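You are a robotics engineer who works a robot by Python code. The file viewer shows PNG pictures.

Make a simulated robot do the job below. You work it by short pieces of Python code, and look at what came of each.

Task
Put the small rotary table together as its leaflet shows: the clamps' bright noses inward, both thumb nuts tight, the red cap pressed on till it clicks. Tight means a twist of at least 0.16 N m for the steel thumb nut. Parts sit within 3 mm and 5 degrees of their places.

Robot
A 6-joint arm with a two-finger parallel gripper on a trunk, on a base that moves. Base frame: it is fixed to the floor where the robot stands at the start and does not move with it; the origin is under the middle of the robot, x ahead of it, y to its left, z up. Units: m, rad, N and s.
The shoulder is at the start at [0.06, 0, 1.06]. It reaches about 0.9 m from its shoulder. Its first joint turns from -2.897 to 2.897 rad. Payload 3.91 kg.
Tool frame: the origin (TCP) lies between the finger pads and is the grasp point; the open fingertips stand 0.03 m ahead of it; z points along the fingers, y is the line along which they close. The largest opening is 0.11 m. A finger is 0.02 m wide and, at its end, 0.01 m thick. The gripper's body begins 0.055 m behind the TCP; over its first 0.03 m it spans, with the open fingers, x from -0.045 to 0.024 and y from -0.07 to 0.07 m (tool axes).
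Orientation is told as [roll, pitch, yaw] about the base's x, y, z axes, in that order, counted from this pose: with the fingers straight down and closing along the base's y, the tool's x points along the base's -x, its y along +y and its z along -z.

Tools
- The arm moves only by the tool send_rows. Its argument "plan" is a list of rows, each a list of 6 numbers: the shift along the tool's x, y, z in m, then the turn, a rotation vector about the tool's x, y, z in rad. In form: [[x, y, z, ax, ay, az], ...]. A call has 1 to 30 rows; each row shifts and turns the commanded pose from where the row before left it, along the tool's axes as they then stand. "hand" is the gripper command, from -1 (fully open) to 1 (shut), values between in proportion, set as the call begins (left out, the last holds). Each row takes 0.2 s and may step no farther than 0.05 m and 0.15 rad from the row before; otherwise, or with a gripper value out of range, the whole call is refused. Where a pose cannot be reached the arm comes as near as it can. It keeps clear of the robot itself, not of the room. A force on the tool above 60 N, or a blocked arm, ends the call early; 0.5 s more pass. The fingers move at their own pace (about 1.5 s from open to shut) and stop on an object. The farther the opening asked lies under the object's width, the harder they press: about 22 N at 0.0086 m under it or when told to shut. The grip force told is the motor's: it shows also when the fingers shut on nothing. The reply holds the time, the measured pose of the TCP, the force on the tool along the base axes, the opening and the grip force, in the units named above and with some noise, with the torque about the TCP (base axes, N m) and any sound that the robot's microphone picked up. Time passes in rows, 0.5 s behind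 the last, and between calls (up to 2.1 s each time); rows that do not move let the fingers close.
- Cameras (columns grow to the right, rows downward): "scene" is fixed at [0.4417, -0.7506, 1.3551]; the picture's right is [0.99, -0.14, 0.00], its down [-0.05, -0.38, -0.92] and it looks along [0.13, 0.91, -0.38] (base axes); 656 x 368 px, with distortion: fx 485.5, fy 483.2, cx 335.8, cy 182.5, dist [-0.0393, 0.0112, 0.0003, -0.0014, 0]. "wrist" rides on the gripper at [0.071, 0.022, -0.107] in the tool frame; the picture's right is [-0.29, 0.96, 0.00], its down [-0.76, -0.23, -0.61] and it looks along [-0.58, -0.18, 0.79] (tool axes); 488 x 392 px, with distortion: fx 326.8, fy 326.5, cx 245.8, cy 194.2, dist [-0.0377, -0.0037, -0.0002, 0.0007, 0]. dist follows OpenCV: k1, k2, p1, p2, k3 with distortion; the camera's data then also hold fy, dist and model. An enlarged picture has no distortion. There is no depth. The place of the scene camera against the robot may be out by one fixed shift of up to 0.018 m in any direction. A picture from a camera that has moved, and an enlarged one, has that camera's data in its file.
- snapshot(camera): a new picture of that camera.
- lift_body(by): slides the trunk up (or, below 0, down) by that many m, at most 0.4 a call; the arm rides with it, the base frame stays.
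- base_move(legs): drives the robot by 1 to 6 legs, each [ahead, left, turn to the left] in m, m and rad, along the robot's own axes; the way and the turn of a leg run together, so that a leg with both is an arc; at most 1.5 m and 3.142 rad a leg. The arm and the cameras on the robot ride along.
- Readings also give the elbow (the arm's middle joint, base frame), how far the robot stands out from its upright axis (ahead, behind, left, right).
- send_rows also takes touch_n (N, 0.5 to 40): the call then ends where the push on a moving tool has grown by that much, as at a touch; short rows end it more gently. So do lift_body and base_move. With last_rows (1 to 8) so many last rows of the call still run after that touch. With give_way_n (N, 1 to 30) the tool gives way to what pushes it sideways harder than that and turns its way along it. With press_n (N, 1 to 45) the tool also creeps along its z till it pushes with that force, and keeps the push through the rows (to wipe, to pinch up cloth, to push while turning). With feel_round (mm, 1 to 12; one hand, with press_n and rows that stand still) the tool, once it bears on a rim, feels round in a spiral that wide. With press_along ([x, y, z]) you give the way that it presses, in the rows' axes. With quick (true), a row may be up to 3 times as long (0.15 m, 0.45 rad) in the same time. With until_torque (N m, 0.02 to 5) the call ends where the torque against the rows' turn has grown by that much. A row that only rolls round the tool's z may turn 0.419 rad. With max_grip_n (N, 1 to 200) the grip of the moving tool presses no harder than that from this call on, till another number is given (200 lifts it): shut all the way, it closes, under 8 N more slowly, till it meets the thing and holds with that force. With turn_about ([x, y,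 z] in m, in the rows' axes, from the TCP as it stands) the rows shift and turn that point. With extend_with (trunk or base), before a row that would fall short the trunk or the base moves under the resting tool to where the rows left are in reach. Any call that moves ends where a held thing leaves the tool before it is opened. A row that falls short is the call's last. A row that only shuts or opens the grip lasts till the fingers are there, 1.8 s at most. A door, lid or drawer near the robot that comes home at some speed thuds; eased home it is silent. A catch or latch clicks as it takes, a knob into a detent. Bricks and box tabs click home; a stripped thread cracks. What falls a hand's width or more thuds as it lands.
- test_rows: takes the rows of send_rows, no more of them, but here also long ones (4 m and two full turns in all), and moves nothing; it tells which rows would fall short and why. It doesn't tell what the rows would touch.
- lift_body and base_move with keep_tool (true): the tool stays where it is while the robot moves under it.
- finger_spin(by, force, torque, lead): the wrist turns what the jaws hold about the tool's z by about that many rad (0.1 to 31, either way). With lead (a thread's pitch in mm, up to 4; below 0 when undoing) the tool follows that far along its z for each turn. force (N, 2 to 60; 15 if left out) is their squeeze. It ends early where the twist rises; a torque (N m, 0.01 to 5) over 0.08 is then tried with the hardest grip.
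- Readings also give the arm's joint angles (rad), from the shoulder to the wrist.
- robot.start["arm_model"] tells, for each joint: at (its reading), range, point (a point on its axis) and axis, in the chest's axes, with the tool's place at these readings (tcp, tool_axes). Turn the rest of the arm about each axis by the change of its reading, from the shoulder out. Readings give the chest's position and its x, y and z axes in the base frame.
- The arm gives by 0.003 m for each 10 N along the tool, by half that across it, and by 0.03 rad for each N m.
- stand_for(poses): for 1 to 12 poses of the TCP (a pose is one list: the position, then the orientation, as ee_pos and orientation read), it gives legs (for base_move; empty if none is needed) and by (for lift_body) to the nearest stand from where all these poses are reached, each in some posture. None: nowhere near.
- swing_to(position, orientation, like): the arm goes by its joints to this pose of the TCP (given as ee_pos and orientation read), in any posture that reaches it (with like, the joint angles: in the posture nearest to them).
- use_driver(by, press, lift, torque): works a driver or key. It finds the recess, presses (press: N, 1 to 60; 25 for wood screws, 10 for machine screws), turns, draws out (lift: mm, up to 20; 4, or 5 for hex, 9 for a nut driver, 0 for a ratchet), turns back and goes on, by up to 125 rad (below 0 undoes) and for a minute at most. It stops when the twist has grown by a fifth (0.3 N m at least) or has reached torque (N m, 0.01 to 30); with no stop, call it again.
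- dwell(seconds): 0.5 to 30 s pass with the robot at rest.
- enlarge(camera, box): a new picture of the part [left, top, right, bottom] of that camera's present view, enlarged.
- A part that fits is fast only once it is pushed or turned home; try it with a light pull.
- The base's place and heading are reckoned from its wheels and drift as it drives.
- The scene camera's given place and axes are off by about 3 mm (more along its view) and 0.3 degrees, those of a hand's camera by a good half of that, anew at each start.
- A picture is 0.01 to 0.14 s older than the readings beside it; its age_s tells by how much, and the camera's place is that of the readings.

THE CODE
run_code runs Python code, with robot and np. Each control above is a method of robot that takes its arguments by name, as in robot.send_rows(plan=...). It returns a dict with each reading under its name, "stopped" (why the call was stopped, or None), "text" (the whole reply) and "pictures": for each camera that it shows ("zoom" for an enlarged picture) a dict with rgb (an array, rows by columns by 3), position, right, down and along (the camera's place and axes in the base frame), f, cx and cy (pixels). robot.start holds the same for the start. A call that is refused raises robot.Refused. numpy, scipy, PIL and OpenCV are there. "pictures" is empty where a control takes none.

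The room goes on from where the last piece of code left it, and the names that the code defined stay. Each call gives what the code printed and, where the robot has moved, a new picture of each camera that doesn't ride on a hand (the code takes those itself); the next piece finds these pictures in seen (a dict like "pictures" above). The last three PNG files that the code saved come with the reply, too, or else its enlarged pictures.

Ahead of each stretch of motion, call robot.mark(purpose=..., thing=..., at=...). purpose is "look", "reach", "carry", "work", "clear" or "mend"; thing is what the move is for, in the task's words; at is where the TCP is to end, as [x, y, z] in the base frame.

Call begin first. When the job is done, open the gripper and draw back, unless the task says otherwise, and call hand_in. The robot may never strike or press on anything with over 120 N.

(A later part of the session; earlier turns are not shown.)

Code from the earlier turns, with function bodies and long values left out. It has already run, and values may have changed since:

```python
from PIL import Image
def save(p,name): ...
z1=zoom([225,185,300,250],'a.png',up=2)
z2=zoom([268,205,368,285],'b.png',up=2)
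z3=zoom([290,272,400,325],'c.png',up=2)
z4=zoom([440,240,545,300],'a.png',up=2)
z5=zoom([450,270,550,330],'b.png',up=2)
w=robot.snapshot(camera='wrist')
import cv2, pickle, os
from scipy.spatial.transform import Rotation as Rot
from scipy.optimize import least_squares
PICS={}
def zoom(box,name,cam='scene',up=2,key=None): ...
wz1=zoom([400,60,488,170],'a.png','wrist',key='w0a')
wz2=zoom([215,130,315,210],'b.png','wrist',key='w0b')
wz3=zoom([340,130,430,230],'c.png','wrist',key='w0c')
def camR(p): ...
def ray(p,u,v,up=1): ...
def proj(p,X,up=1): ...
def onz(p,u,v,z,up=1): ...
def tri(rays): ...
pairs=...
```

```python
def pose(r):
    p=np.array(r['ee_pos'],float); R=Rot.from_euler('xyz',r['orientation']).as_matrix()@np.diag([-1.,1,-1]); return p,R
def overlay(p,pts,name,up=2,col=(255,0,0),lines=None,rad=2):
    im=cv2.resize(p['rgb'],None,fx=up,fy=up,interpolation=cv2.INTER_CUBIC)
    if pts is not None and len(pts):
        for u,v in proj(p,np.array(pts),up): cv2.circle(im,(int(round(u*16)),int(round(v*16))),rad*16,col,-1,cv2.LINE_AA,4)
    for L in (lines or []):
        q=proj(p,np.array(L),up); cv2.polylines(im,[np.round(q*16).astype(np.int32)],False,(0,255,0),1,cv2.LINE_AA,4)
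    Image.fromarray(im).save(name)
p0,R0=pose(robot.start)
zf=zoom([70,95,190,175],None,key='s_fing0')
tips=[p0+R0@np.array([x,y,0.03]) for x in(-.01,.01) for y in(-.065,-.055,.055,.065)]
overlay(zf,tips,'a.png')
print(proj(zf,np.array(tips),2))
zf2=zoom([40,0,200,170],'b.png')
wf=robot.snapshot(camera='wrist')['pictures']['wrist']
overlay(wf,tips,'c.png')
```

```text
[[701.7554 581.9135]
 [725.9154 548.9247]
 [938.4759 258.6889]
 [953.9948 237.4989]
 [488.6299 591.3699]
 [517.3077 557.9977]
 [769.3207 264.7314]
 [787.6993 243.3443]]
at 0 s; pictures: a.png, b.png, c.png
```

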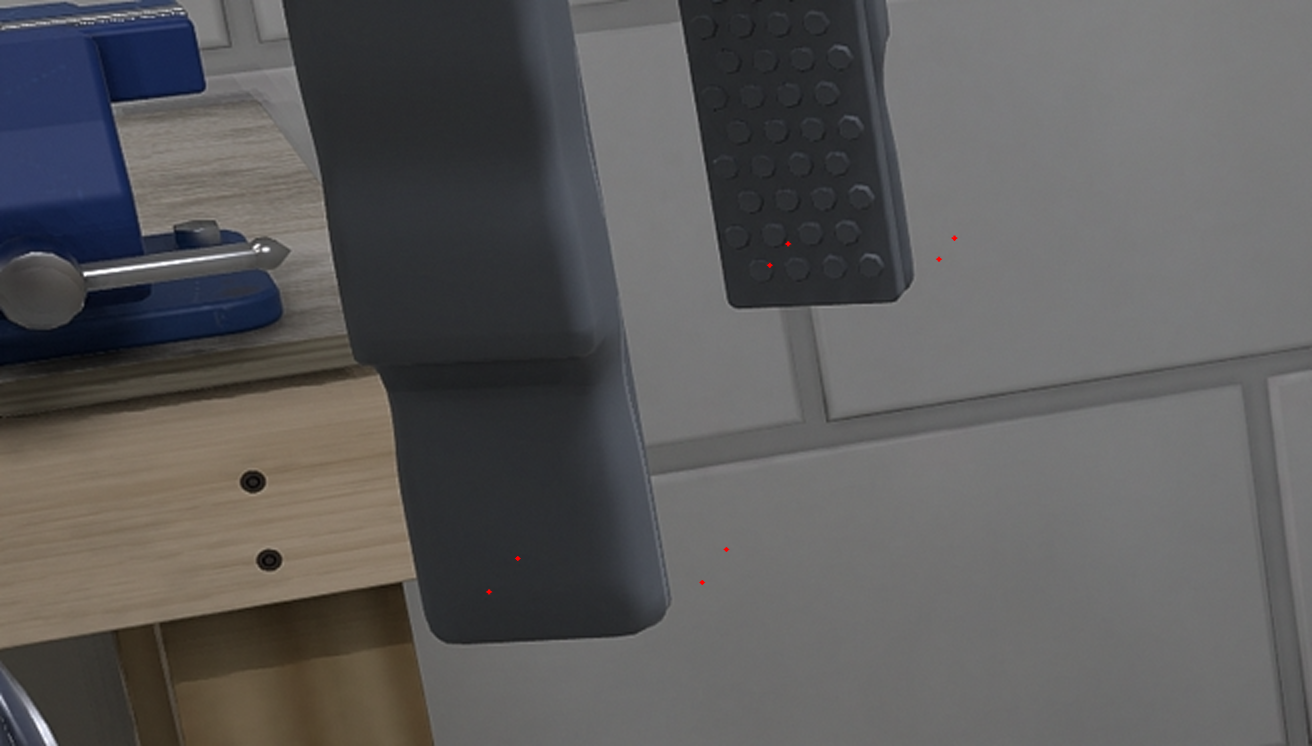

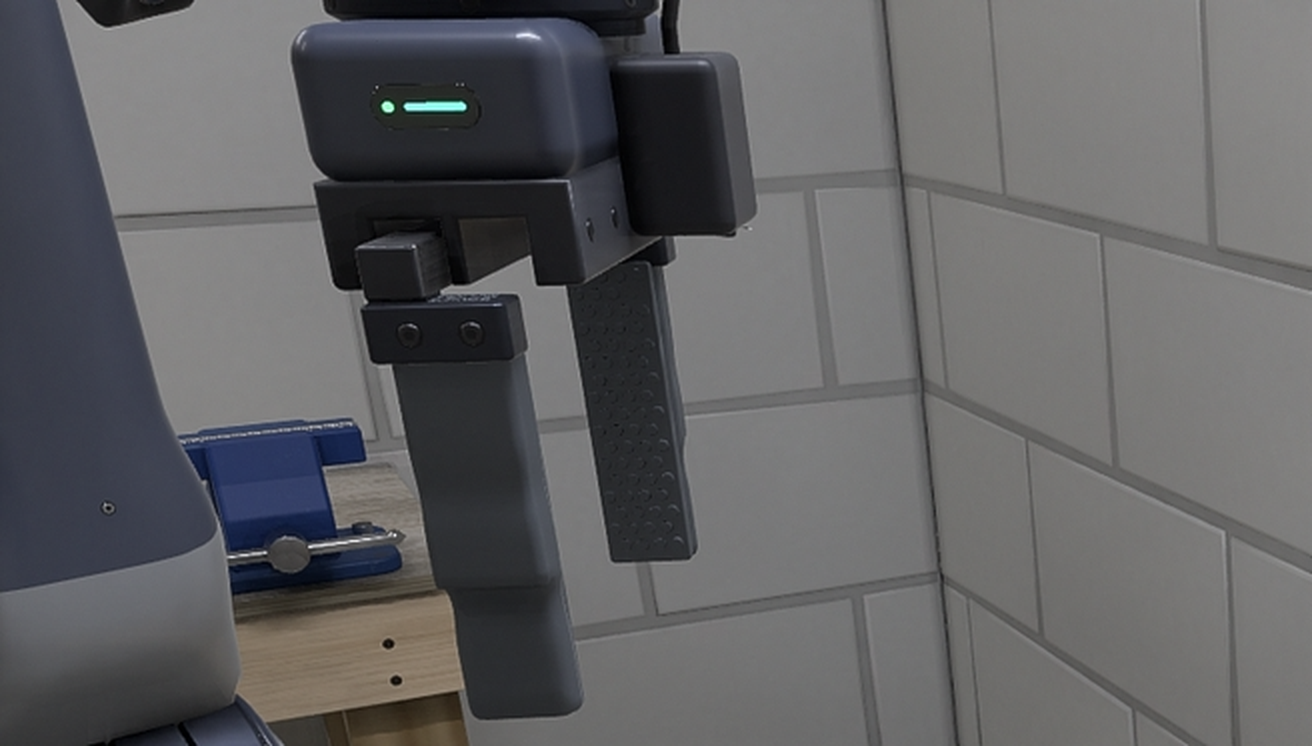

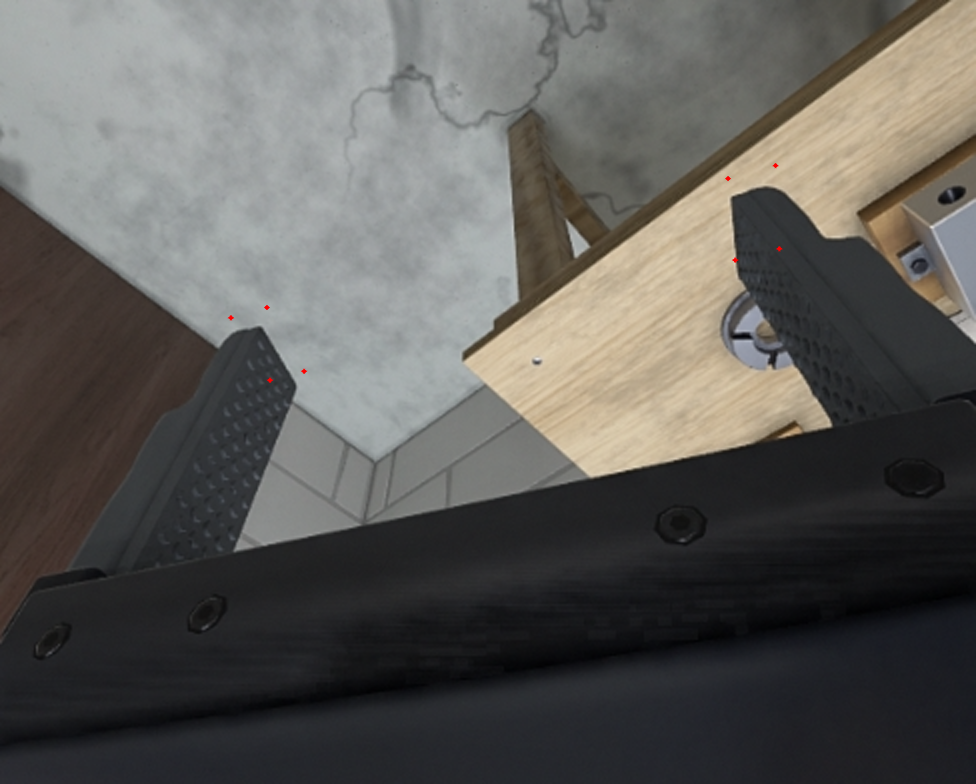

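```python
def shifted(p,s):
    q=dict(p); q['position']=np.array(p['position'])+s; return q
def res(x):
    s=x[:3]; out=[]
    for k,(a,b) in pairs.items():
        X,e=tri([ray(shifted(z2,s),*a,up=2),ray(wz1,*b,up=2)]); out.append(e[0]*2/0.003)
    L=x[3]
    for xx,uv in ((.01,(728,308)),(-.01,(900,302))):
        out+=list((proj(shifted(zf,s),p0+R0@np.array([xx,.055,L]),2)[0]-uv)/8.4/2)
    out.append((L-0.03)/0.002)
    out+=list(s/0.015)
    return np.array(out)
f=least_squares(res,[0,0,0,.03]); S=f.x[:3]; print(f.x,f.fun)
for k,(a,b) in pairs.items():
    X,e=tri([ray(shifted(z2,S),*a,up=2),ray(wz1,*b,up=2)]); print(k,X,np.round(e,4))
```

```text
[ 0.0077 -0.0024  0.0098  0.0277] [ 0.5037  0.2456  0.6048  0.6306  0.4818  0.599   0.0639 -0.5831  0.747  -0.8116  0.7318 -1.1735  0.5116 -0.1568  0.653 ]
topFR [0.5003 0.0113 0.9216] [0.0008 0.0008]
topBR [0.5953 0.0548 0.921 ] [0.0004 0.0004]
botFR [0.5006 0.0118 0.8772] [0.0009 0.0009]
boardbot [ 0.5112 -0.0109  0.8551] [0.0009 0.0009]
boardtop [ 0.5109 -0.0107  0.8763] [0.0007 0.0007]
hole [0.4891 0.0328 0.9041] [0.0009 0.0009]
bolt [0.5519 0.0231 0.8913] [0.0001 0.0001]
at 0 s; pictures: none, as the robot has not moved
```

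```python
ZT=0.855
sc=robot.snapshot(camera='scene')['pictures']['scene']; PICS['s0']=sc
for k,z in (('z1',z1),('z2',z2),('z3',z3),('z4',z4),('z5',z5)): PICS[k]=z
def sp(z,u,v,h,up=2): return onz(shifted(z,S),u,v,ZT+h,up)
print('sleeve base',sp(z1,450,637,0.002),'gear base',sp(z1,603,265,0))
print('table base',sp(z3,900,455,0.0))
print('clampA corners',sp(z3,160,538,0),sp(z3,288,494,0),sp(z3,105,472,0))
print('clampB',sp(z4,594,203,0),sp(z4,677,179,0),sp(z4,508,148,0))
print('housing top',[sp(z2,*q,0.066) for q in((531,392),(277,181),(694,61),(975,255))])
print('studs',sp(z2,368,186,.066),sp(z2,878,236,.066),'center',sp(z2,620,213,.066))
for n,q in dict(tabFL=(183,209),tabBR=(617,301),edge=(310,367),nut=(419,275),trayL=(433,290),trayN=(502,337),trayR=(576,295),leafL=(293,190),leafR=(384,267),leafB=(462,243)).items(): print(n,sp(sc,*q,0,1))
print('cap',sp(z5,364,352,0.008),'dial',sp(z5,633,492,.02),'wheel',sp(z5,778,218,.024),'ring',sp(z5,956,53,.02))
print('shaft',sp(z4,222,515,.024),sp(z4,890,222,.024))
z6=zoom([395,235,505,290],'a.png',key='z6')
z7=zoom([280,200,330,230],'b.png',key='z7')
```

```text
sleeve base [0.3832 0.1666 0.857 ] gear base [0.4099 0.3284 0.855 ]
table base [ 0.5942 -0.0863  0.855 ]
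clampA corners [ 0.488  -0.0903  0.855 ] [ 0.5067 -0.083   0.855 ] [ 0.4815 -0.0744  0.855 ]
clampB [0.8691 0.0357 0.855 ] [0.8859 0.041  0.855 ] [0.8623 0.0544 0.855 ]
housing top [array([0.4998, 0.0113, 0.921 ]), array([0.4533, 0.1074, 0.921 ]), array([0.5479, 0.1529, 0.921 ]), array([0.595 , 0.0542, 0.921 ])]
studs [0.4724 0.1024 0.921 ] [0.5764 0.0651 0.921 ] center [0.5243 0.0827 0.921 ]
tabFL [0.23   0.3482 0.855 ]
tabBR [ 1.0301 -0.1395  0.855 ]
edge [ 0.4877 -0.2165  0.855 ]
nut [ 0.7118 -0.0093  0.855 ]
trayL [ 0.7225 -0.0596  0.855 ]
trayN [ 0.7889 -0.1962  0.855 ]
trayR [ 0.969  -0.1121  0.855 ]
leafL [0.5012 0.4277 0.855 ]
leafR [0.653  0.0273 0.855 ]
leafB [0.8377 0.0949 0.855 ]
cap [ 0.7842 -0.1056  0.863 ] dial [ 0.7991 -0.1553  0.875 ] wheel [ 0.8441 -0.1047  0.879 ] ring [ 0.8934 -0.0634  0.875 ]
shaft [ 0.7601 -0.0748  0.879 ] [ 0.8925 -0.0131  0.879 ]
at 0 s; pictures: a.png, b.png
```

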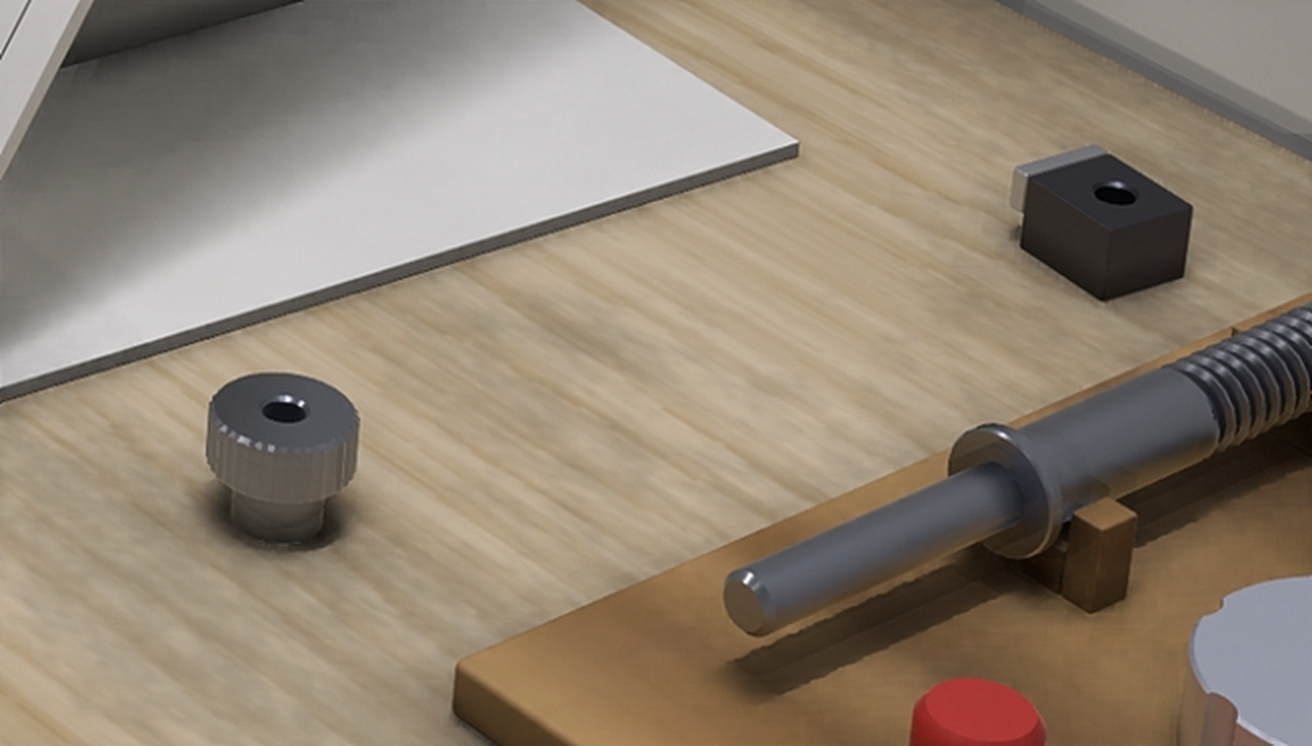

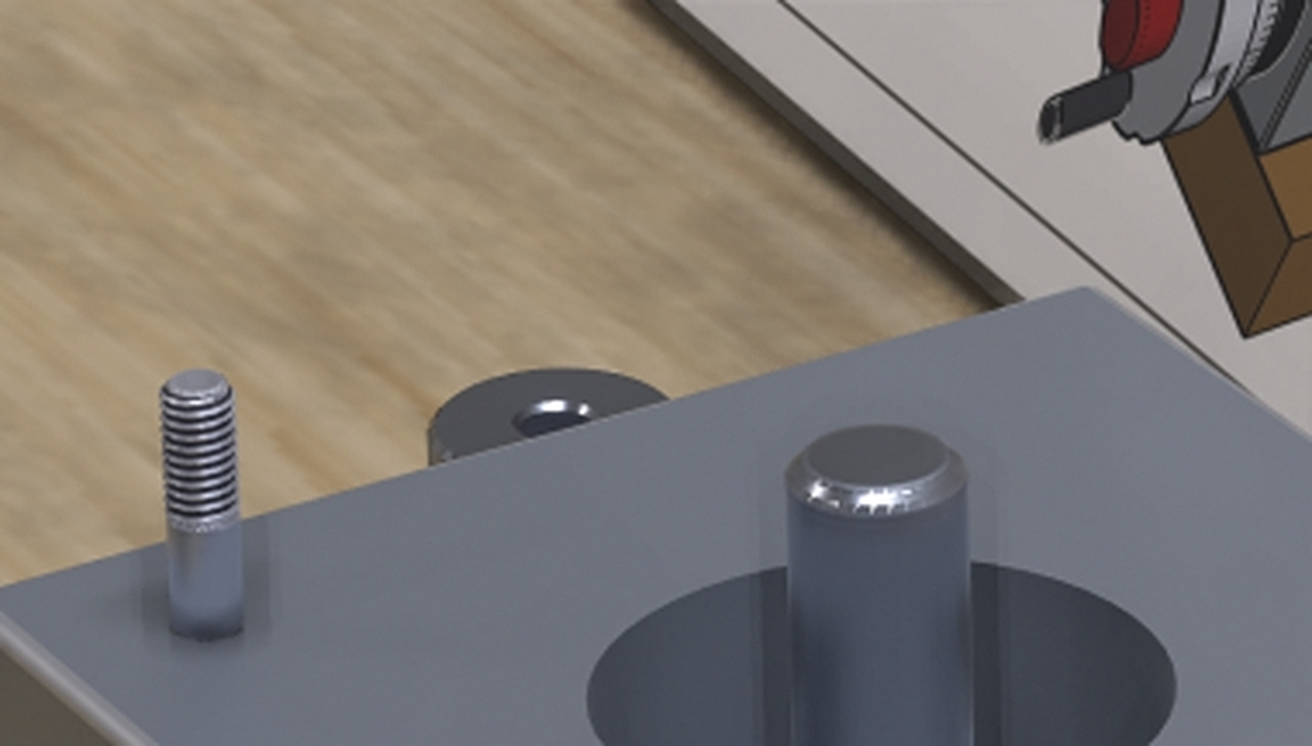

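```python
PSI=np.radians(24.5)
def uv(X): 
    X=np.asarray(X); c,s=np.cos(PSI),np.sin(PSI); return np.array([c*X[0]+s*X[1],-s*X[0]+c*X[1],X[2]])
def xy(U):
    c,s=np.cos(PSI),np.sin(PSI); return np.array([c*U[0]-s*U[1],s*U[0]+c*U[1],U[2]])
print('brown edge',uv(onz(wf,0,185,0,2)),uv(onz(wf,215,345,0,2)))
print('room corner',uv(onz(wf,375,460,0,2)), 'wall foot',uv(onz(wf,478,388,0,2)),uv(onz(wf,298,405,0,2)))
print('leg foot',uv(onz(wf,510,125,0,2)),uv(onz(wf,530,110,0,2)),uv(onz(wf,540,118,0,2)))
print('table corner',uv(onz(wf,465,360,ZT,2)),uv(onz(wf,970,0,ZT,2)))
a=zoom([200,0,400,160],'a.png','wrist')
b=zoom([0,0,240,200],'b.png','wrist')
c=zoom([0,130,330,368],'c.png')
```

```text
brown edge [-0.2183 -1.4166  0.    ] [ 0.3345 -1.4139 -0.    ]
room corner [ 0.8637 -1.4045  0.    ] wall foot [ 0.8661 -1.0131  0.    ] [ 0.5927 -1.4098  0.    ]
leg foot [ 0.4195 -0.5239  0.    ] [ 0.4236 -0.4758  0.    ] [ 0.4484 -0.4706  0.    ]
table corner [ 0.361 -0.552  0.855] [ 0.3676 -0.1004  0.855 ]
at 0 s; pictures: a.png, b.png, c.png
```

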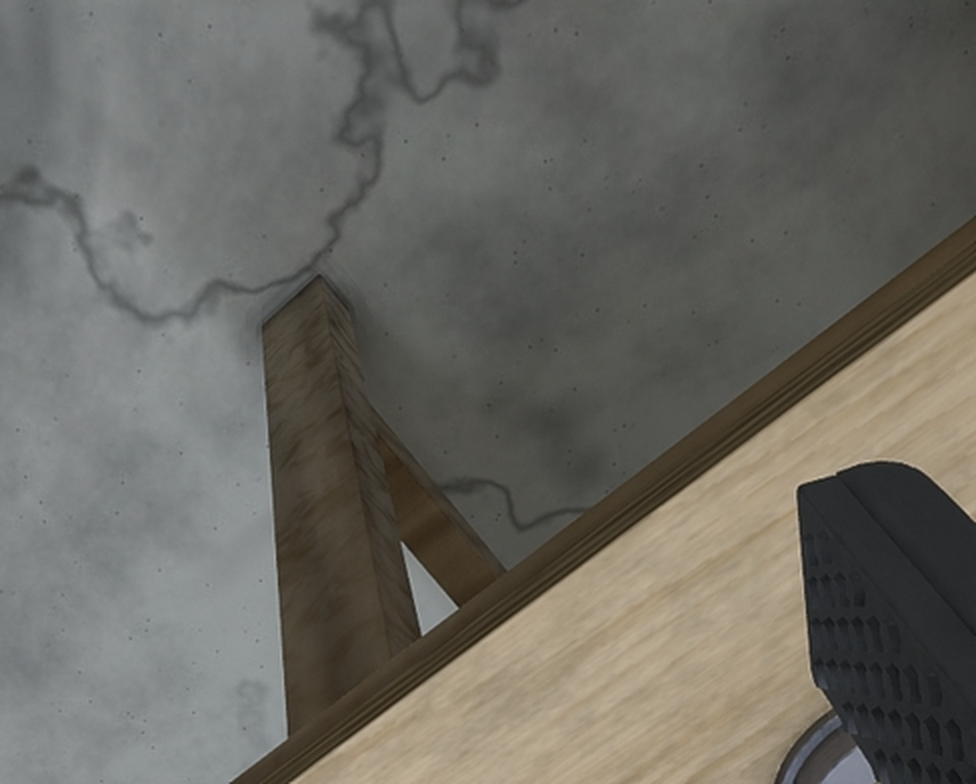

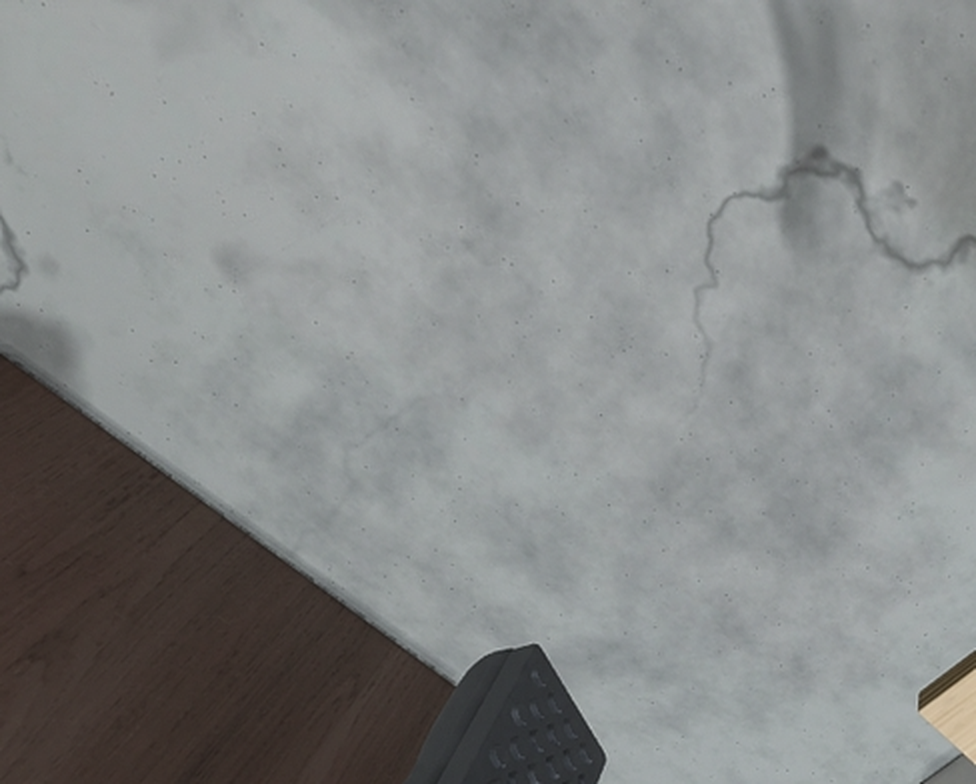

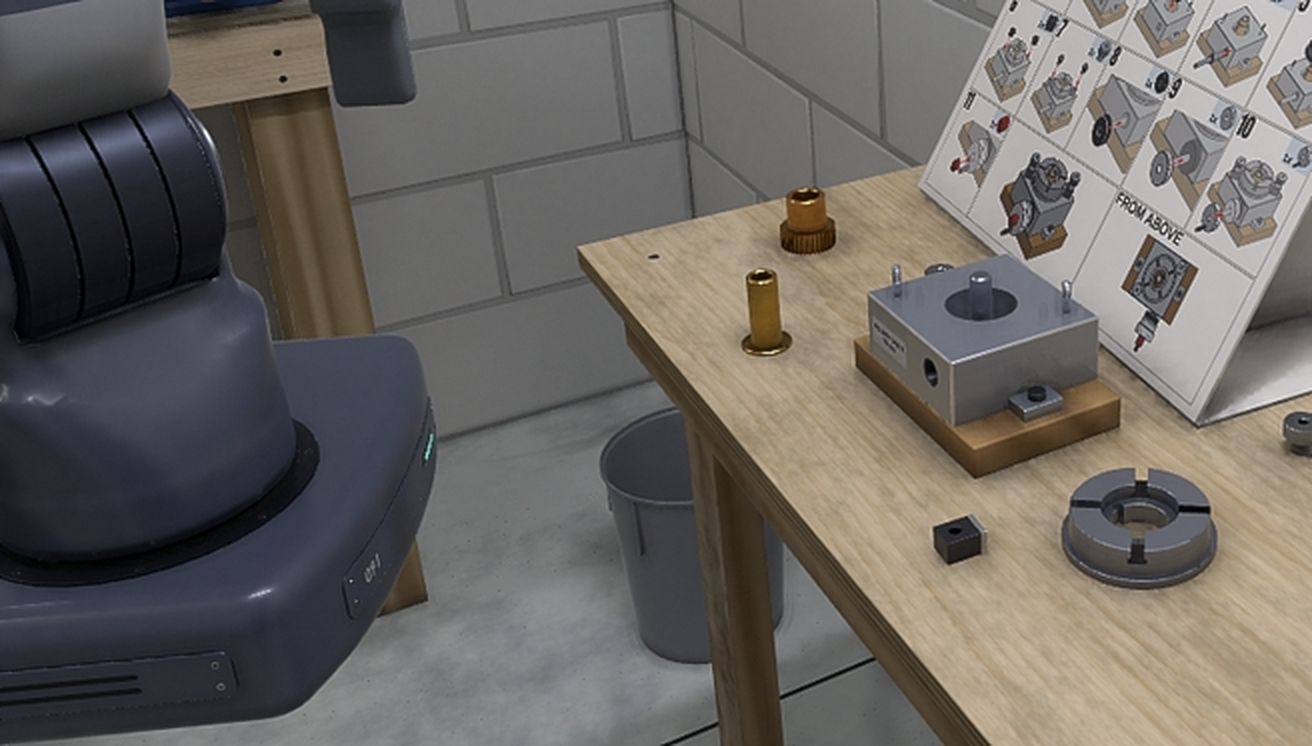

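```python
AM=robot.start['arm_model']
JI=[0,1,3,4,5,6]
q0=np.array(AM['at']); QR=np.array(AM['range'])
def fk(q,full=False):
    # chest frame
    R=np.eye(3); t=np.zeros(3); pts=[]
    for i in JI:
        a=np.array(AM['axis'][i]); a/=np.linalg.norm(a); c=np.array(AM['point'][i])
        pts.append(R@c+t)
        Ri=Rot.from_rotvec(a*(q[i]-q0[i])).as_matrix(); ti=c-Ri@c
        t=R@ti+t; R=R@Ri
    p=R@np.array(AM['tcp'])+t; Rt=R@np.array(AM['tool_axes']).T
    return (p,Rt,pts) if full else (p,Rt)
def ik(p,R,qs,stand):
    # stand=(x,y,heading,chest z)
    Rz=Rot.from_euler('z',stand[2]).as_matrix(); pc=Rz.T@(p-np.array([stand[0],stand[1],stand[3]])); Rc=Rz.T@R
    def f(x):
        q=np.zeros(7); q[JI]=x; a,B=fk(q); return np.r_[a-pc,0.2*Rot.from_matrix(B@Rc.T).as_rotvec()]
    x0=np.clip(np.array(qs)[JI],QR[JI,0]+1e-4,QR[JI,1]-1e-4)
    s=least_squares(f,x0,bounds=(QR[JI,0],QR[JI,1])); q=np.zeros(7); q[JI]=s.x
    return q,np.linalg.norm(s.fun)
def Rdown(yaw): return Rot.from_euler('z',yaw).as_matrix()@np.diag([-1.,1,-1])
U=xy([1,0,0]); V=xy([0,1,0]); Z=np.array([0,0,1.])
def Rhor(alpha):
    z=U*np.cos(alpha)-Z*np.sin(alpha); x=U*np.sin(alpha)+Z*np.cos(alpha); return np.array([x,np.cross(z,x),z]).T
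# platform and leaflet
scS=shifted(sc,S)
print('leaflet foot',uv(onz(scS,293,190,ZT)),uv(onz(scS,384,267,ZT)))
A=onz(scS,293,190,ZT); B=onz(scS,384,267,ZT); e=(A-B)/np.linalg.norm(A-B)
for P,q in((A,(345.5,83.5)),(B,(458,121))):
    o,d=ray(scS,*q); t=((P-o)@e)/(d@e); print('top',uv(o+t*d))
for su,sv,hd in((0.09,-0.33,0),(0.09,-0.38,0),(0.09,-0.28,0),(0.10,-0.35,PSI)):
    b=xy([su,sv,0]); print('stand',su,sv,hd,b)
    for n,P,R,zc in (('gear',[.509,.128,.90],Rdown(PSI),1.06),('clampB',[.815,-.319,.89],Rdown(PSI-np.pi/2),1.06),('ring',[.787,-.428,.895],Rdown(PSI),1.06),('post',[.511,-.142,.98],Rdown(PSI),1.06),
        ('hor0',[.43,-.165,.91],Rhor(.26),1.06),('hor1',[.34,-.165,.91],Rhor(.26),1.06),('hor0',[.43,-.165,.91],Rhor(.26),.96),('hor1',[.34,-.165,.91],Rhor(.26),.96)):
        st=(b[0],b[1],hd,zc); best=None
        for qs in (q0,[-1,0.3,0,2,1.5,1.5,0],[-1,0.3,0,2,-1.5,1.5,0],[-1,0.3,0,2,1.5,-1.5,0],[-1,0.3,0,2,-1.5,-1.5,0]):
            q,e_=ik(xy(P),R,qs,st)
            if e_<1e-4: best=q; break
        print('  ',n,zc,None if best is None else np.round(best,2))
```

```text
leaflet foot [0.6335 0.1813 0.855 ] [ 0.6055 -0.246   0.855 ]
top [0.7907 0.1711 1.1227]
top [ 0.7584 -0.256   1.1262]
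stand 0.09 -0.33 0 [ 0.2187 -0.263   0.    ]
   gear 1.06 [-1.35  1.07  0.    0.89 -0.    1.18  0.92]
   clampB 1.06 [-0.48  1.32  0.    0.42 -0.    1.41  1.62]
   ring 1.06 [-0.31  1.21  0.    0.62 -0.    1.31 -0.11]
   post 1.06 [-0.95  0.52  0.    1.61 -0.    1.01  0.53]
   hor0 1.06 [-1.57  0.97  0.    2.31 -2.03  1.37  0.12]
   hor1 1.06 [-2.01  0.99  0.    2.36 -1.61  1.31  0.21]
   hor0 0.96 [-1.57  0.5   0.    2.37  1.22 -1.21  2.88]
   hor1 0.96 [-2.01  0.48  0.    2.43  1.64 -1.32  2.9 ]
stand 0.09 -0.38 0 [ 0.2395 -0.3085  0.    ]
   gear 1.06 [-1.4   1.2   0.    0.63 -0.    1.31  0.97]
   clampB 1.06 [-0.55  1.34  0.    0.37 -0.    1.43  1.7 ]
   ring 1.06 [-0.39  1.2   0.    0.65 -0.    1.29 -0.04]
   post 1.06 [-1.05  0.58  0.    1.51 -0.    1.04  0.62]
   hor0 1.06 [-1.65  0.94  0.    2.18 -1.91  1.3  -0.03]
   hor1 1.06 [-2.01  0.94  0.    2.22 -1.57  1.31  0.02]
   hor0 0.96 [-1.65  0.54  0.    2.23  1.34 -1.2   2.77]
   hor1 0.96 [-2.01  0.53  0.    2.28  1.67 -1.33  2.79]
stand 0.09 -0.28 0 [ 0.198  -0.2175  0.    ]
   gear 1.06 [-1.3   0.97  0.    1.09 -0.    1.08  0.87]
   clampB 1.06 [-0.41  1.32  0.    0.43 -0.    1.4   1.55]
   ring 1.06 [-0.24  1.24  0.    0.57 -0.    1.34 -0.19]
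   post 1.06 [-0.85  0.47  0.    1.69 -0.    0.98  0.42]
   hor0 1.06 [-1.44  1.03  0.    2.42 -2.18  1.48  0.26]
   hor1 1.06 [-2.02  1.09  0.    2.49 -1.67  1.33  0.45]
   hor0 0.96 [-1.44  0.47  0.    2.5  -2.08  1.22 -0.16]
   hor1 0.96 [-2.02  0.46  0.    2.58 -1.52  1.31 -0.11]
stand 0.1 -0.35 0.4276056667386107 [ 0.2361 -0.277   0.    ]
   gear 1.06 [-0.94  1.04  0.    0.96 -0.    1.15  0.94]
   clampB 1.06 [-0.05  1.25  0.    0.56 -0.    1.33  1.62]
   ring 1.06 [ 0.12  1.16  0.    0.73 -0.    1.26 -0.12]
   post 1.06 [-0.53  0.49  0.    1.67 -0.    0.99  0.53]
   hor0 1.06 [-1.2   0.98  0.    2.33 -1.98  1.38  0.16]
   hor1 1.06 [-1.67  0.99  0.    2.37 -1.53  1.3   0.23]
   hor0 0.96 [-1.2   0.49  0.    2.4  -1.87  1.23 -0.25]
   hor1 0.96 [-1.67  0.48  0.    2.44 -1.42  1.34 -0.23]
at 0 s; pictures: none, as the robot has not moved
```

```python
LOG=[]
def brief(r):
    print({k:r.get(k) for k in ('stopped','t','ee_pos','orientation','wrist_force','torque','finger_gap','grasp_force','joint angles','chest position')})
b=xy([0.10,-0.36,0]); th=PSI
M=np.array([[np.sin(th),-(1-np.cos(th))],[1-np.cos(th),np.sin(th)]])/th
al=np.linalg.solve(M,b[:2]); print(al)
robot.mark(purpose='reach',thing='brass sleeve (stand square to the bench)',at=[float(x) for x in xy([0.408,-0.61,1.238])])
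r=robot.base_move(legs=[[float(al[0]),float(al[1]),float(th)]]); print(r['text']); last=r
w1=robot.snapshot(camera='wrist'); print(w1.keys()); PICS['w1']=w1['pictures']['wrist']
Image.fromarray(PICS['w1']['rgb']).resize((976,784)).save('a.png')
```

```text
[ 0.1754 -0.3331]
t: 2.4
ee_pos: [0.6246, -0.3918, 1.2374]
orientation: [0.001, 0.001, 0.421]
wrist_force: [0.1, 0.2, -0.1]
torque: [-0.02, 0.0, -0.01]
finger_gap: 0.1099
grasp_force: 0.0
joint angles: [0.791, 0.126, 0.0, 1.302, 0.0, 1.714, -0.791]
elbow: [0.3092, -0.2728, 1.4247]
trunk travel left (down, up): [-0.5, 0.09]
robot x, y, heading: [0.2426, -0.2873, 0.421]
stands out: [0.363, 0.296, 0.296, 0.32]
chest position: [0.2399, -0.2884, 1.0603]
chest axes: [[0.9126, 0.4089, 0.0001], [-0.4089, 0.9126, -0.0003], [-0.0002, 0.0002, 1.0]]
dict_keys(['stopped', 'text', 'taken', 'pictures'])
at 2 s; pictures: scene, a.png
```

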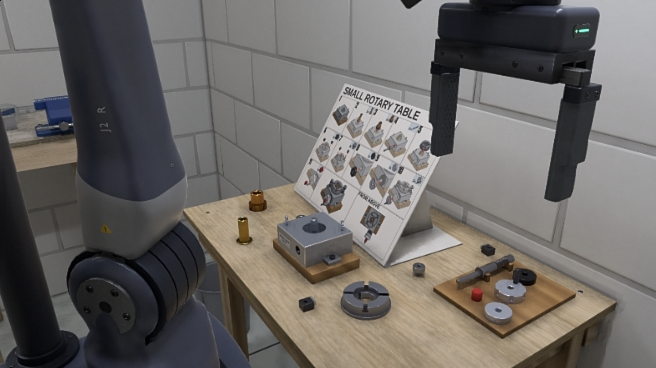

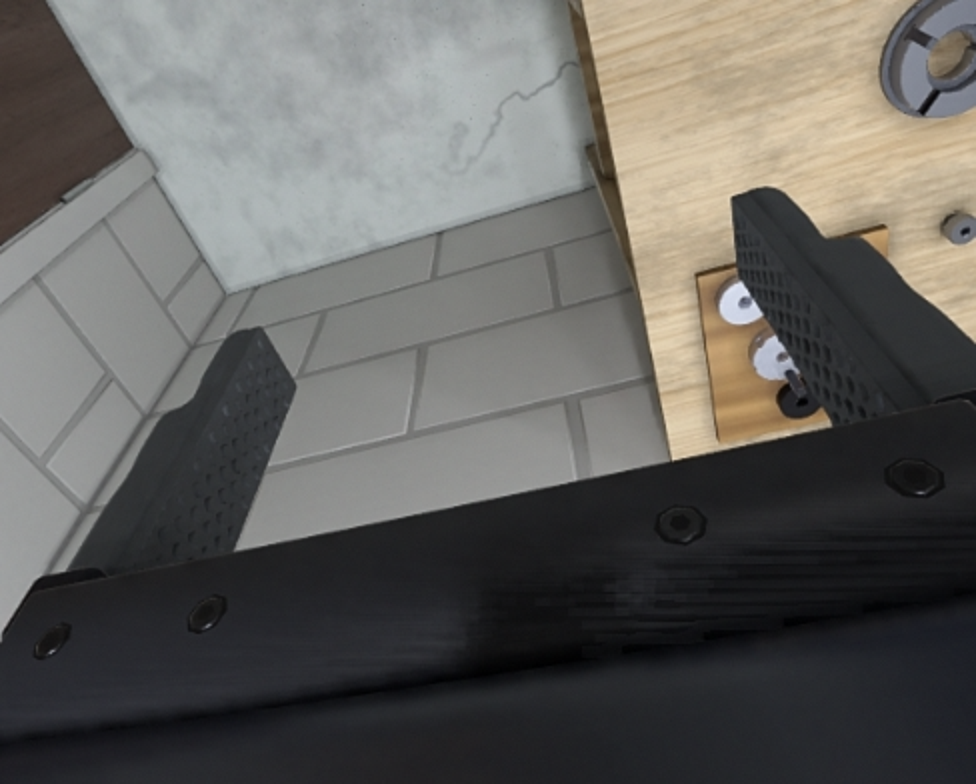

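```python
for i in range(3):
    w=robot.snapshot(camera='wrist')['pictures']['wrist']; print(w['position'],w['along'],w['right'],w['age_s'])
print(PICS['w1'].keys())
p1,R1=pose(last)
zg=zoom([420,110,600,210],'a.png',key='s_fing1')
wa=zoom([400,0,488,130],'b.png','wrist',key='w1a')
wb=zoom([330,105,450,230],'c.png','wrist',key='w1b')
# camera in tool frame by the readings
print(R1.T@(w['position']-p1), camR(w)@R1)
```

```text
[ 0.5501 -0.4     1.3447] [ 0.6038  0.0767 -0.7934] [-0.1277  0.9918 -0.0013] 0.048
[ 0.5501 -0.4     1.3447] [ 0.6038  0.0767 -0.7934] [-0.1277  0.9918 -0.0013] 0.048
[ 0.5501 -0.4     1.3447] [ 0.6038  0.0767 -0.7934] [-0.1277  0.9918 -0.0013] 0.048
dict_keys(['position', 'right', 'down', 'along', 'f', 'cx', 'cy', 'fy', 'dist', 'model', 'age_s', 'rgb'])
[ 0.0715  0.0231 -0.1072] [[-0.2888  0.9574  0.002 ]
 [-0.7592 -0.2278 -0.6097]
 [-0.5832 -0.1776  0.7927]]
at 2 s; pictures: a.png, b.png, c.png
```

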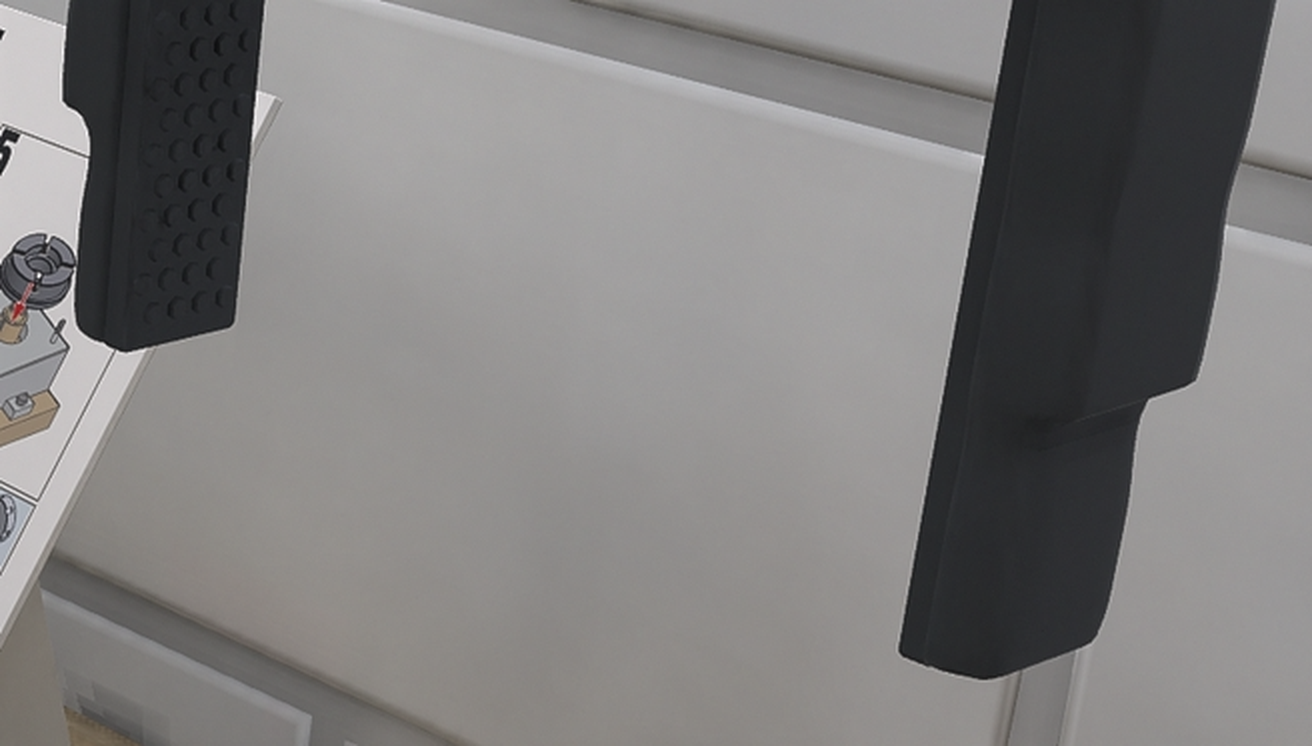

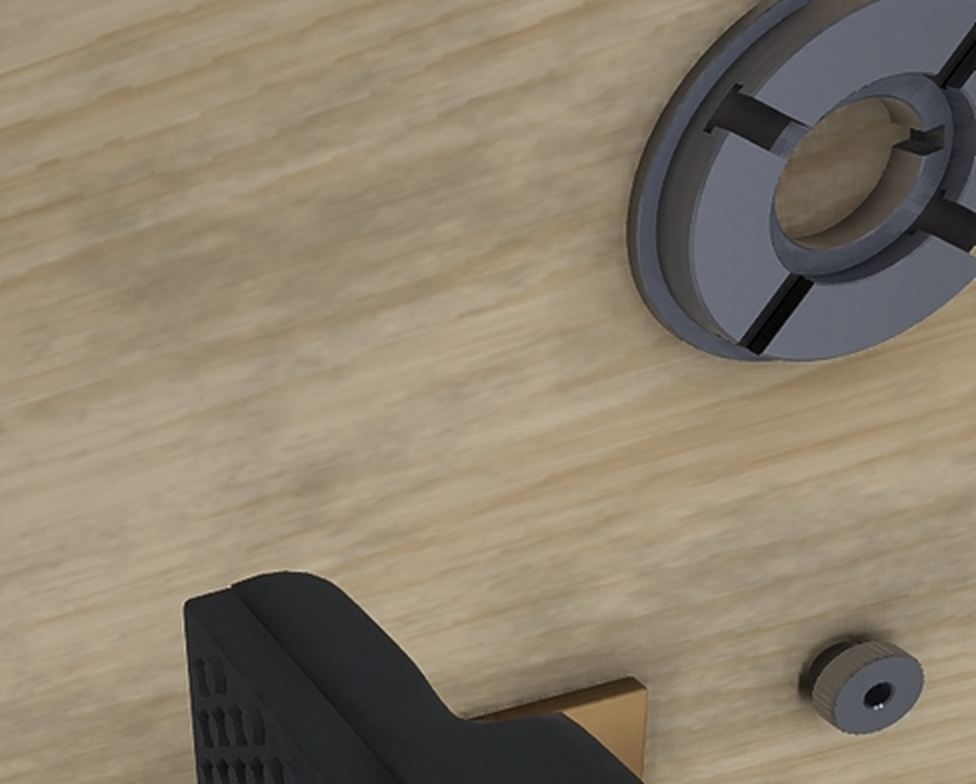

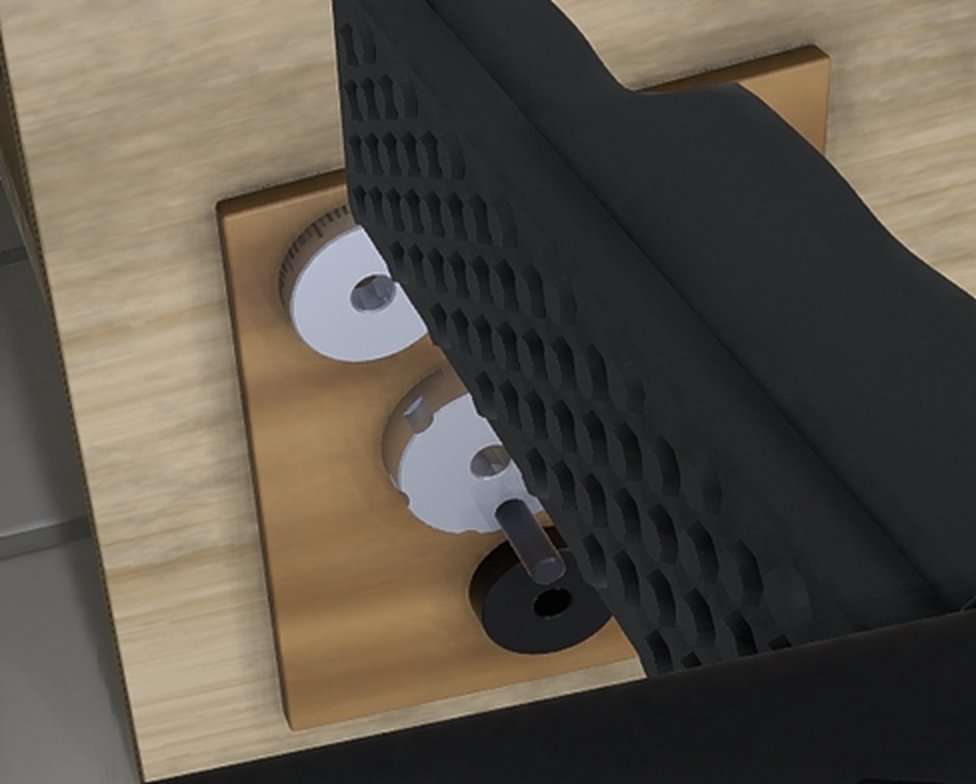

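```python
A=onz(scS,293,190,ZT); B=onz(scS,384,267,ZT); e=(A-B)/np.linalg.norm(A-B)
o,d=ray(scS,345.5,83.5); TA=o+((A-o)@e)/(d@e)*d
ex=-e; ey=(A-TA)/np.linalg.norm(A-TA)
def rectify(z,box,name,res=0.00012):
    zz=shifted(z,S); n=np.cross(ex,ey)
    pts=[]
    for q in box:
        o,d=ray(scS,*q); X=o+((TA-o)@n)/(d@n)*d; pts.append([(X-TA)@ex,(X-TA)@ey])
    pts=np.array(pts); lo=pts.min(0); hi=pts.max(0)
    gx,gy=np.meshgrid(np.arange(lo[0],hi[0],res),np.arange(lo[1],hi[1],res))
    X=TA+gx.reshape(-1,1)*ex+gy.reshape(-1,1)*ey; q=proj(zz,X).astype(np.float32)
    im=cv2.remap(z['rgb'],q[:,0].reshape(gx.shape),q[:,1].reshape(gx.shape),cv2.INTER_CUBIC); Image.fromarray(im).save(name); print(im.shape)
za=zoom([345,195,400,250],None); rectify(za,[(371,202),(389,215),(360,245),(372,247),(358,222)],'a.png')
zb=zoom([305,168,360,220],None); rectify(zb,[(328,175),(351,182),(317,205),(336,214)],'b.png')
zc=zoom([375,125,420,170],None); rectify(zc,[(395,130),(413,140),(378,152),(396,162)],'c.png')
```

```text
(736, 633, 3)
(776, 829, 3)
(500, 705, 3)
at 2 s; pictures: a.png, b.png, c.png
```

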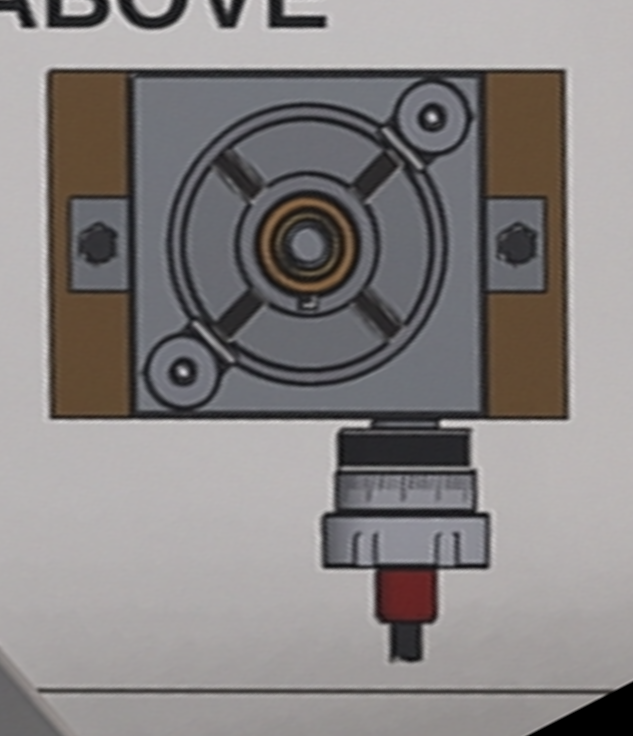

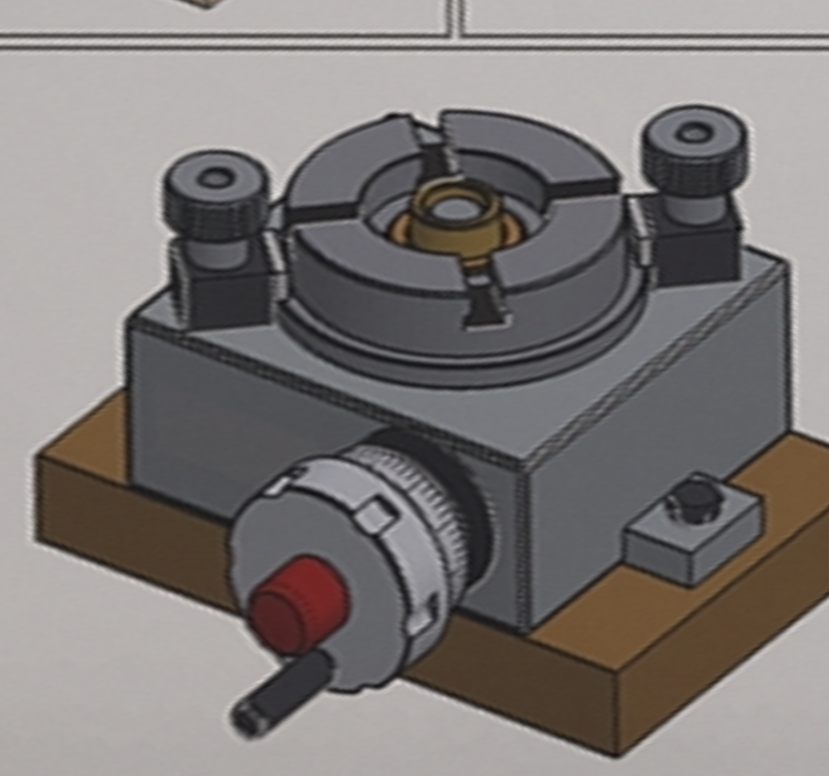

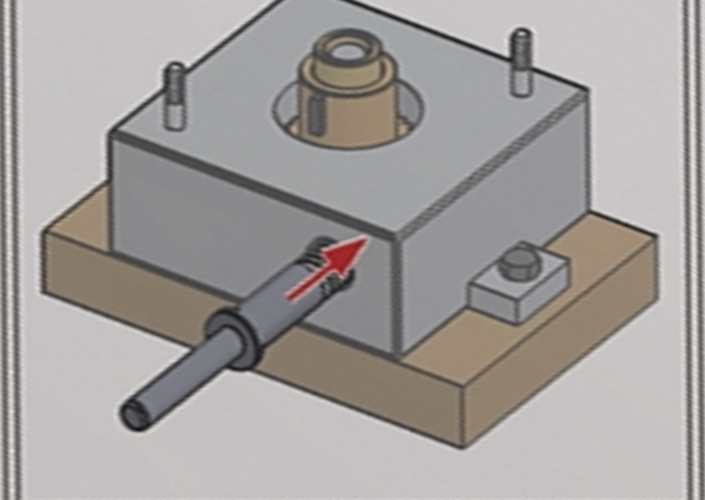

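```python
from scipy.spatial.transform import Slerp
from scipy.interpolate import CubicSpline, PchipInterpolator
def rows_from(poses,p,R):
    rows=[]
    for P,Q in poses:
        rows.append([float(x) for x in np.r_[R.T@(P-p),Rot.from_matrix(R.T@Q).as_rotvec()]]); p,R=P,Q
    return rows
def path(p,R,way,vs=0.04,ws=0.13,smooth=0.25,nmin=2):
    # way: list of (pos,R); rounded corners, eased ends
    P=[np.array(p,float)]+[np.array(w[0],float) for w in way]; Q=[R]+[w[1] for w in way]
    seg=[max(np.linalg.norm(P[i+1]-P[i])/vs,Rot.from_matrix(Q[i].T@Q[i+1]).magnitude()/ws,1e-3) for i in range(len(way))]
    T=np.r_[0,np.cumsum(seg)]; sl=Slerp(T,Rot.from_matrix(np.array(Q))); P=np.array(P)
    tot=T[-1]; acc=min(1.5,tot); n=max(nmin,int(np.ceil(tot+acc)))
    t=np.arange(n+1)/n; a=min(0.5,acc/(tot+acc))
    s=np.where(t<a,t*t/(2*a),np.where(t>1-a,(1-a)-(1-t)**2/(2*a),t-a/2))/(1-a)*tot
    out=[]
    for si in s[1:]:
        si=min(si,tot); h=min(smooth*4,si,tot-si); ss=np.linspace(si-h,si+h,9)
        pos=np.array([np.interp(ss,T,P[:,k]).mean() for k in range(3)])
        out.append((pos,sl(np.clip(ss,0,tot)).mean().as_matrix()))
    out[-1]=(P[-1],Q[-1])
    return out
def hand_for(gap): return float(np.clip(1-2*gap/0.11,-1,1))
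CMD=[p1.copy(),Rdown(0.421)]
def send(poses,show=True,**kw):
    global last
    rows=rows_from(poses,*CMD); r=None
    for i in range(0,len(rows),30):
        r=robot.send_rows(plan=rows[i:i+30],**kw); last=r; LOG.append(r)
        if r['stopped']: break
    if r['stopped']: CMD[0],CMD[1]=pose(r)
    else: CMD[0],CMD[1]=poses[-1][0].copy(),poses[-1][1].copy()
    if show: print(r['text'].split('elbow')[0].replace('\n','; '), '| chest',r['chest position'][2], '| uv',uv(r['ee_pos']), '| stopped',r['stopped'], '|', r['text'].split('chest axes')[1].split('\n',1)[-1] if r['text'].split('chest axes')[1].count('\n') else '')
    return r
def go(way,vs=0.04,ws=0.13,smooth=0.25,**kw): return send(path(*CMD,way,vs,ws,smooth),**kw)
def check(way,vs=0.04,ws=0.13,smooth=0.25):
    rows=rows_from(path(*CMD,way,vs,ws,smooth),*CMD); print(len(rows),'rows',robot.test_rows(plan=rows[:30])['text'])
def wsnap(key,name=None,up=2):
    w=dict(robot.snapshot(camera='wrist')['pictures']['wrist']); w['cam']='wrist'; w['tcp']=pose(last); PICS[key]=w
    if name: Image.fromarray(w['rgb']).resize((488*up,392*up),Image.LANCZOS).save(name)
    return w
def mark(purpose,thing,at): robot.mark(purpose=purpose,thing=thing,at=[round(float(x),4) for x in at])
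RD=Rdown(PSI)
way=[(xy([0.42,-0.27,1.11]),RD)]
check(way)
mark('reach','brass sleeve',xy([0.418,-0.007,0.92]))
r=go(way); w=wsnap('w2','a.png')
```

```text
11 rows every row is in reach
t: 5.2; ee_pos: [0.4931, -0.0701, 1.1095]; orientation: [-0.001, 0.001, 0.423]; wrist_force: [0.1, 0.2, 0.5]; torque: [0.02, 0.01, 0.03]; finger_gap: 0.1099; grasp_force: 0.0; joint angles: [-0.353, -0.037, 0.0, 1.843, -0.002, 1.337, 0.351];  | chest 1.0603 | uv [ 0.4196 -0.2683  1.1095] | stopped None |
at 5 s; pictures: scene, a.png
```

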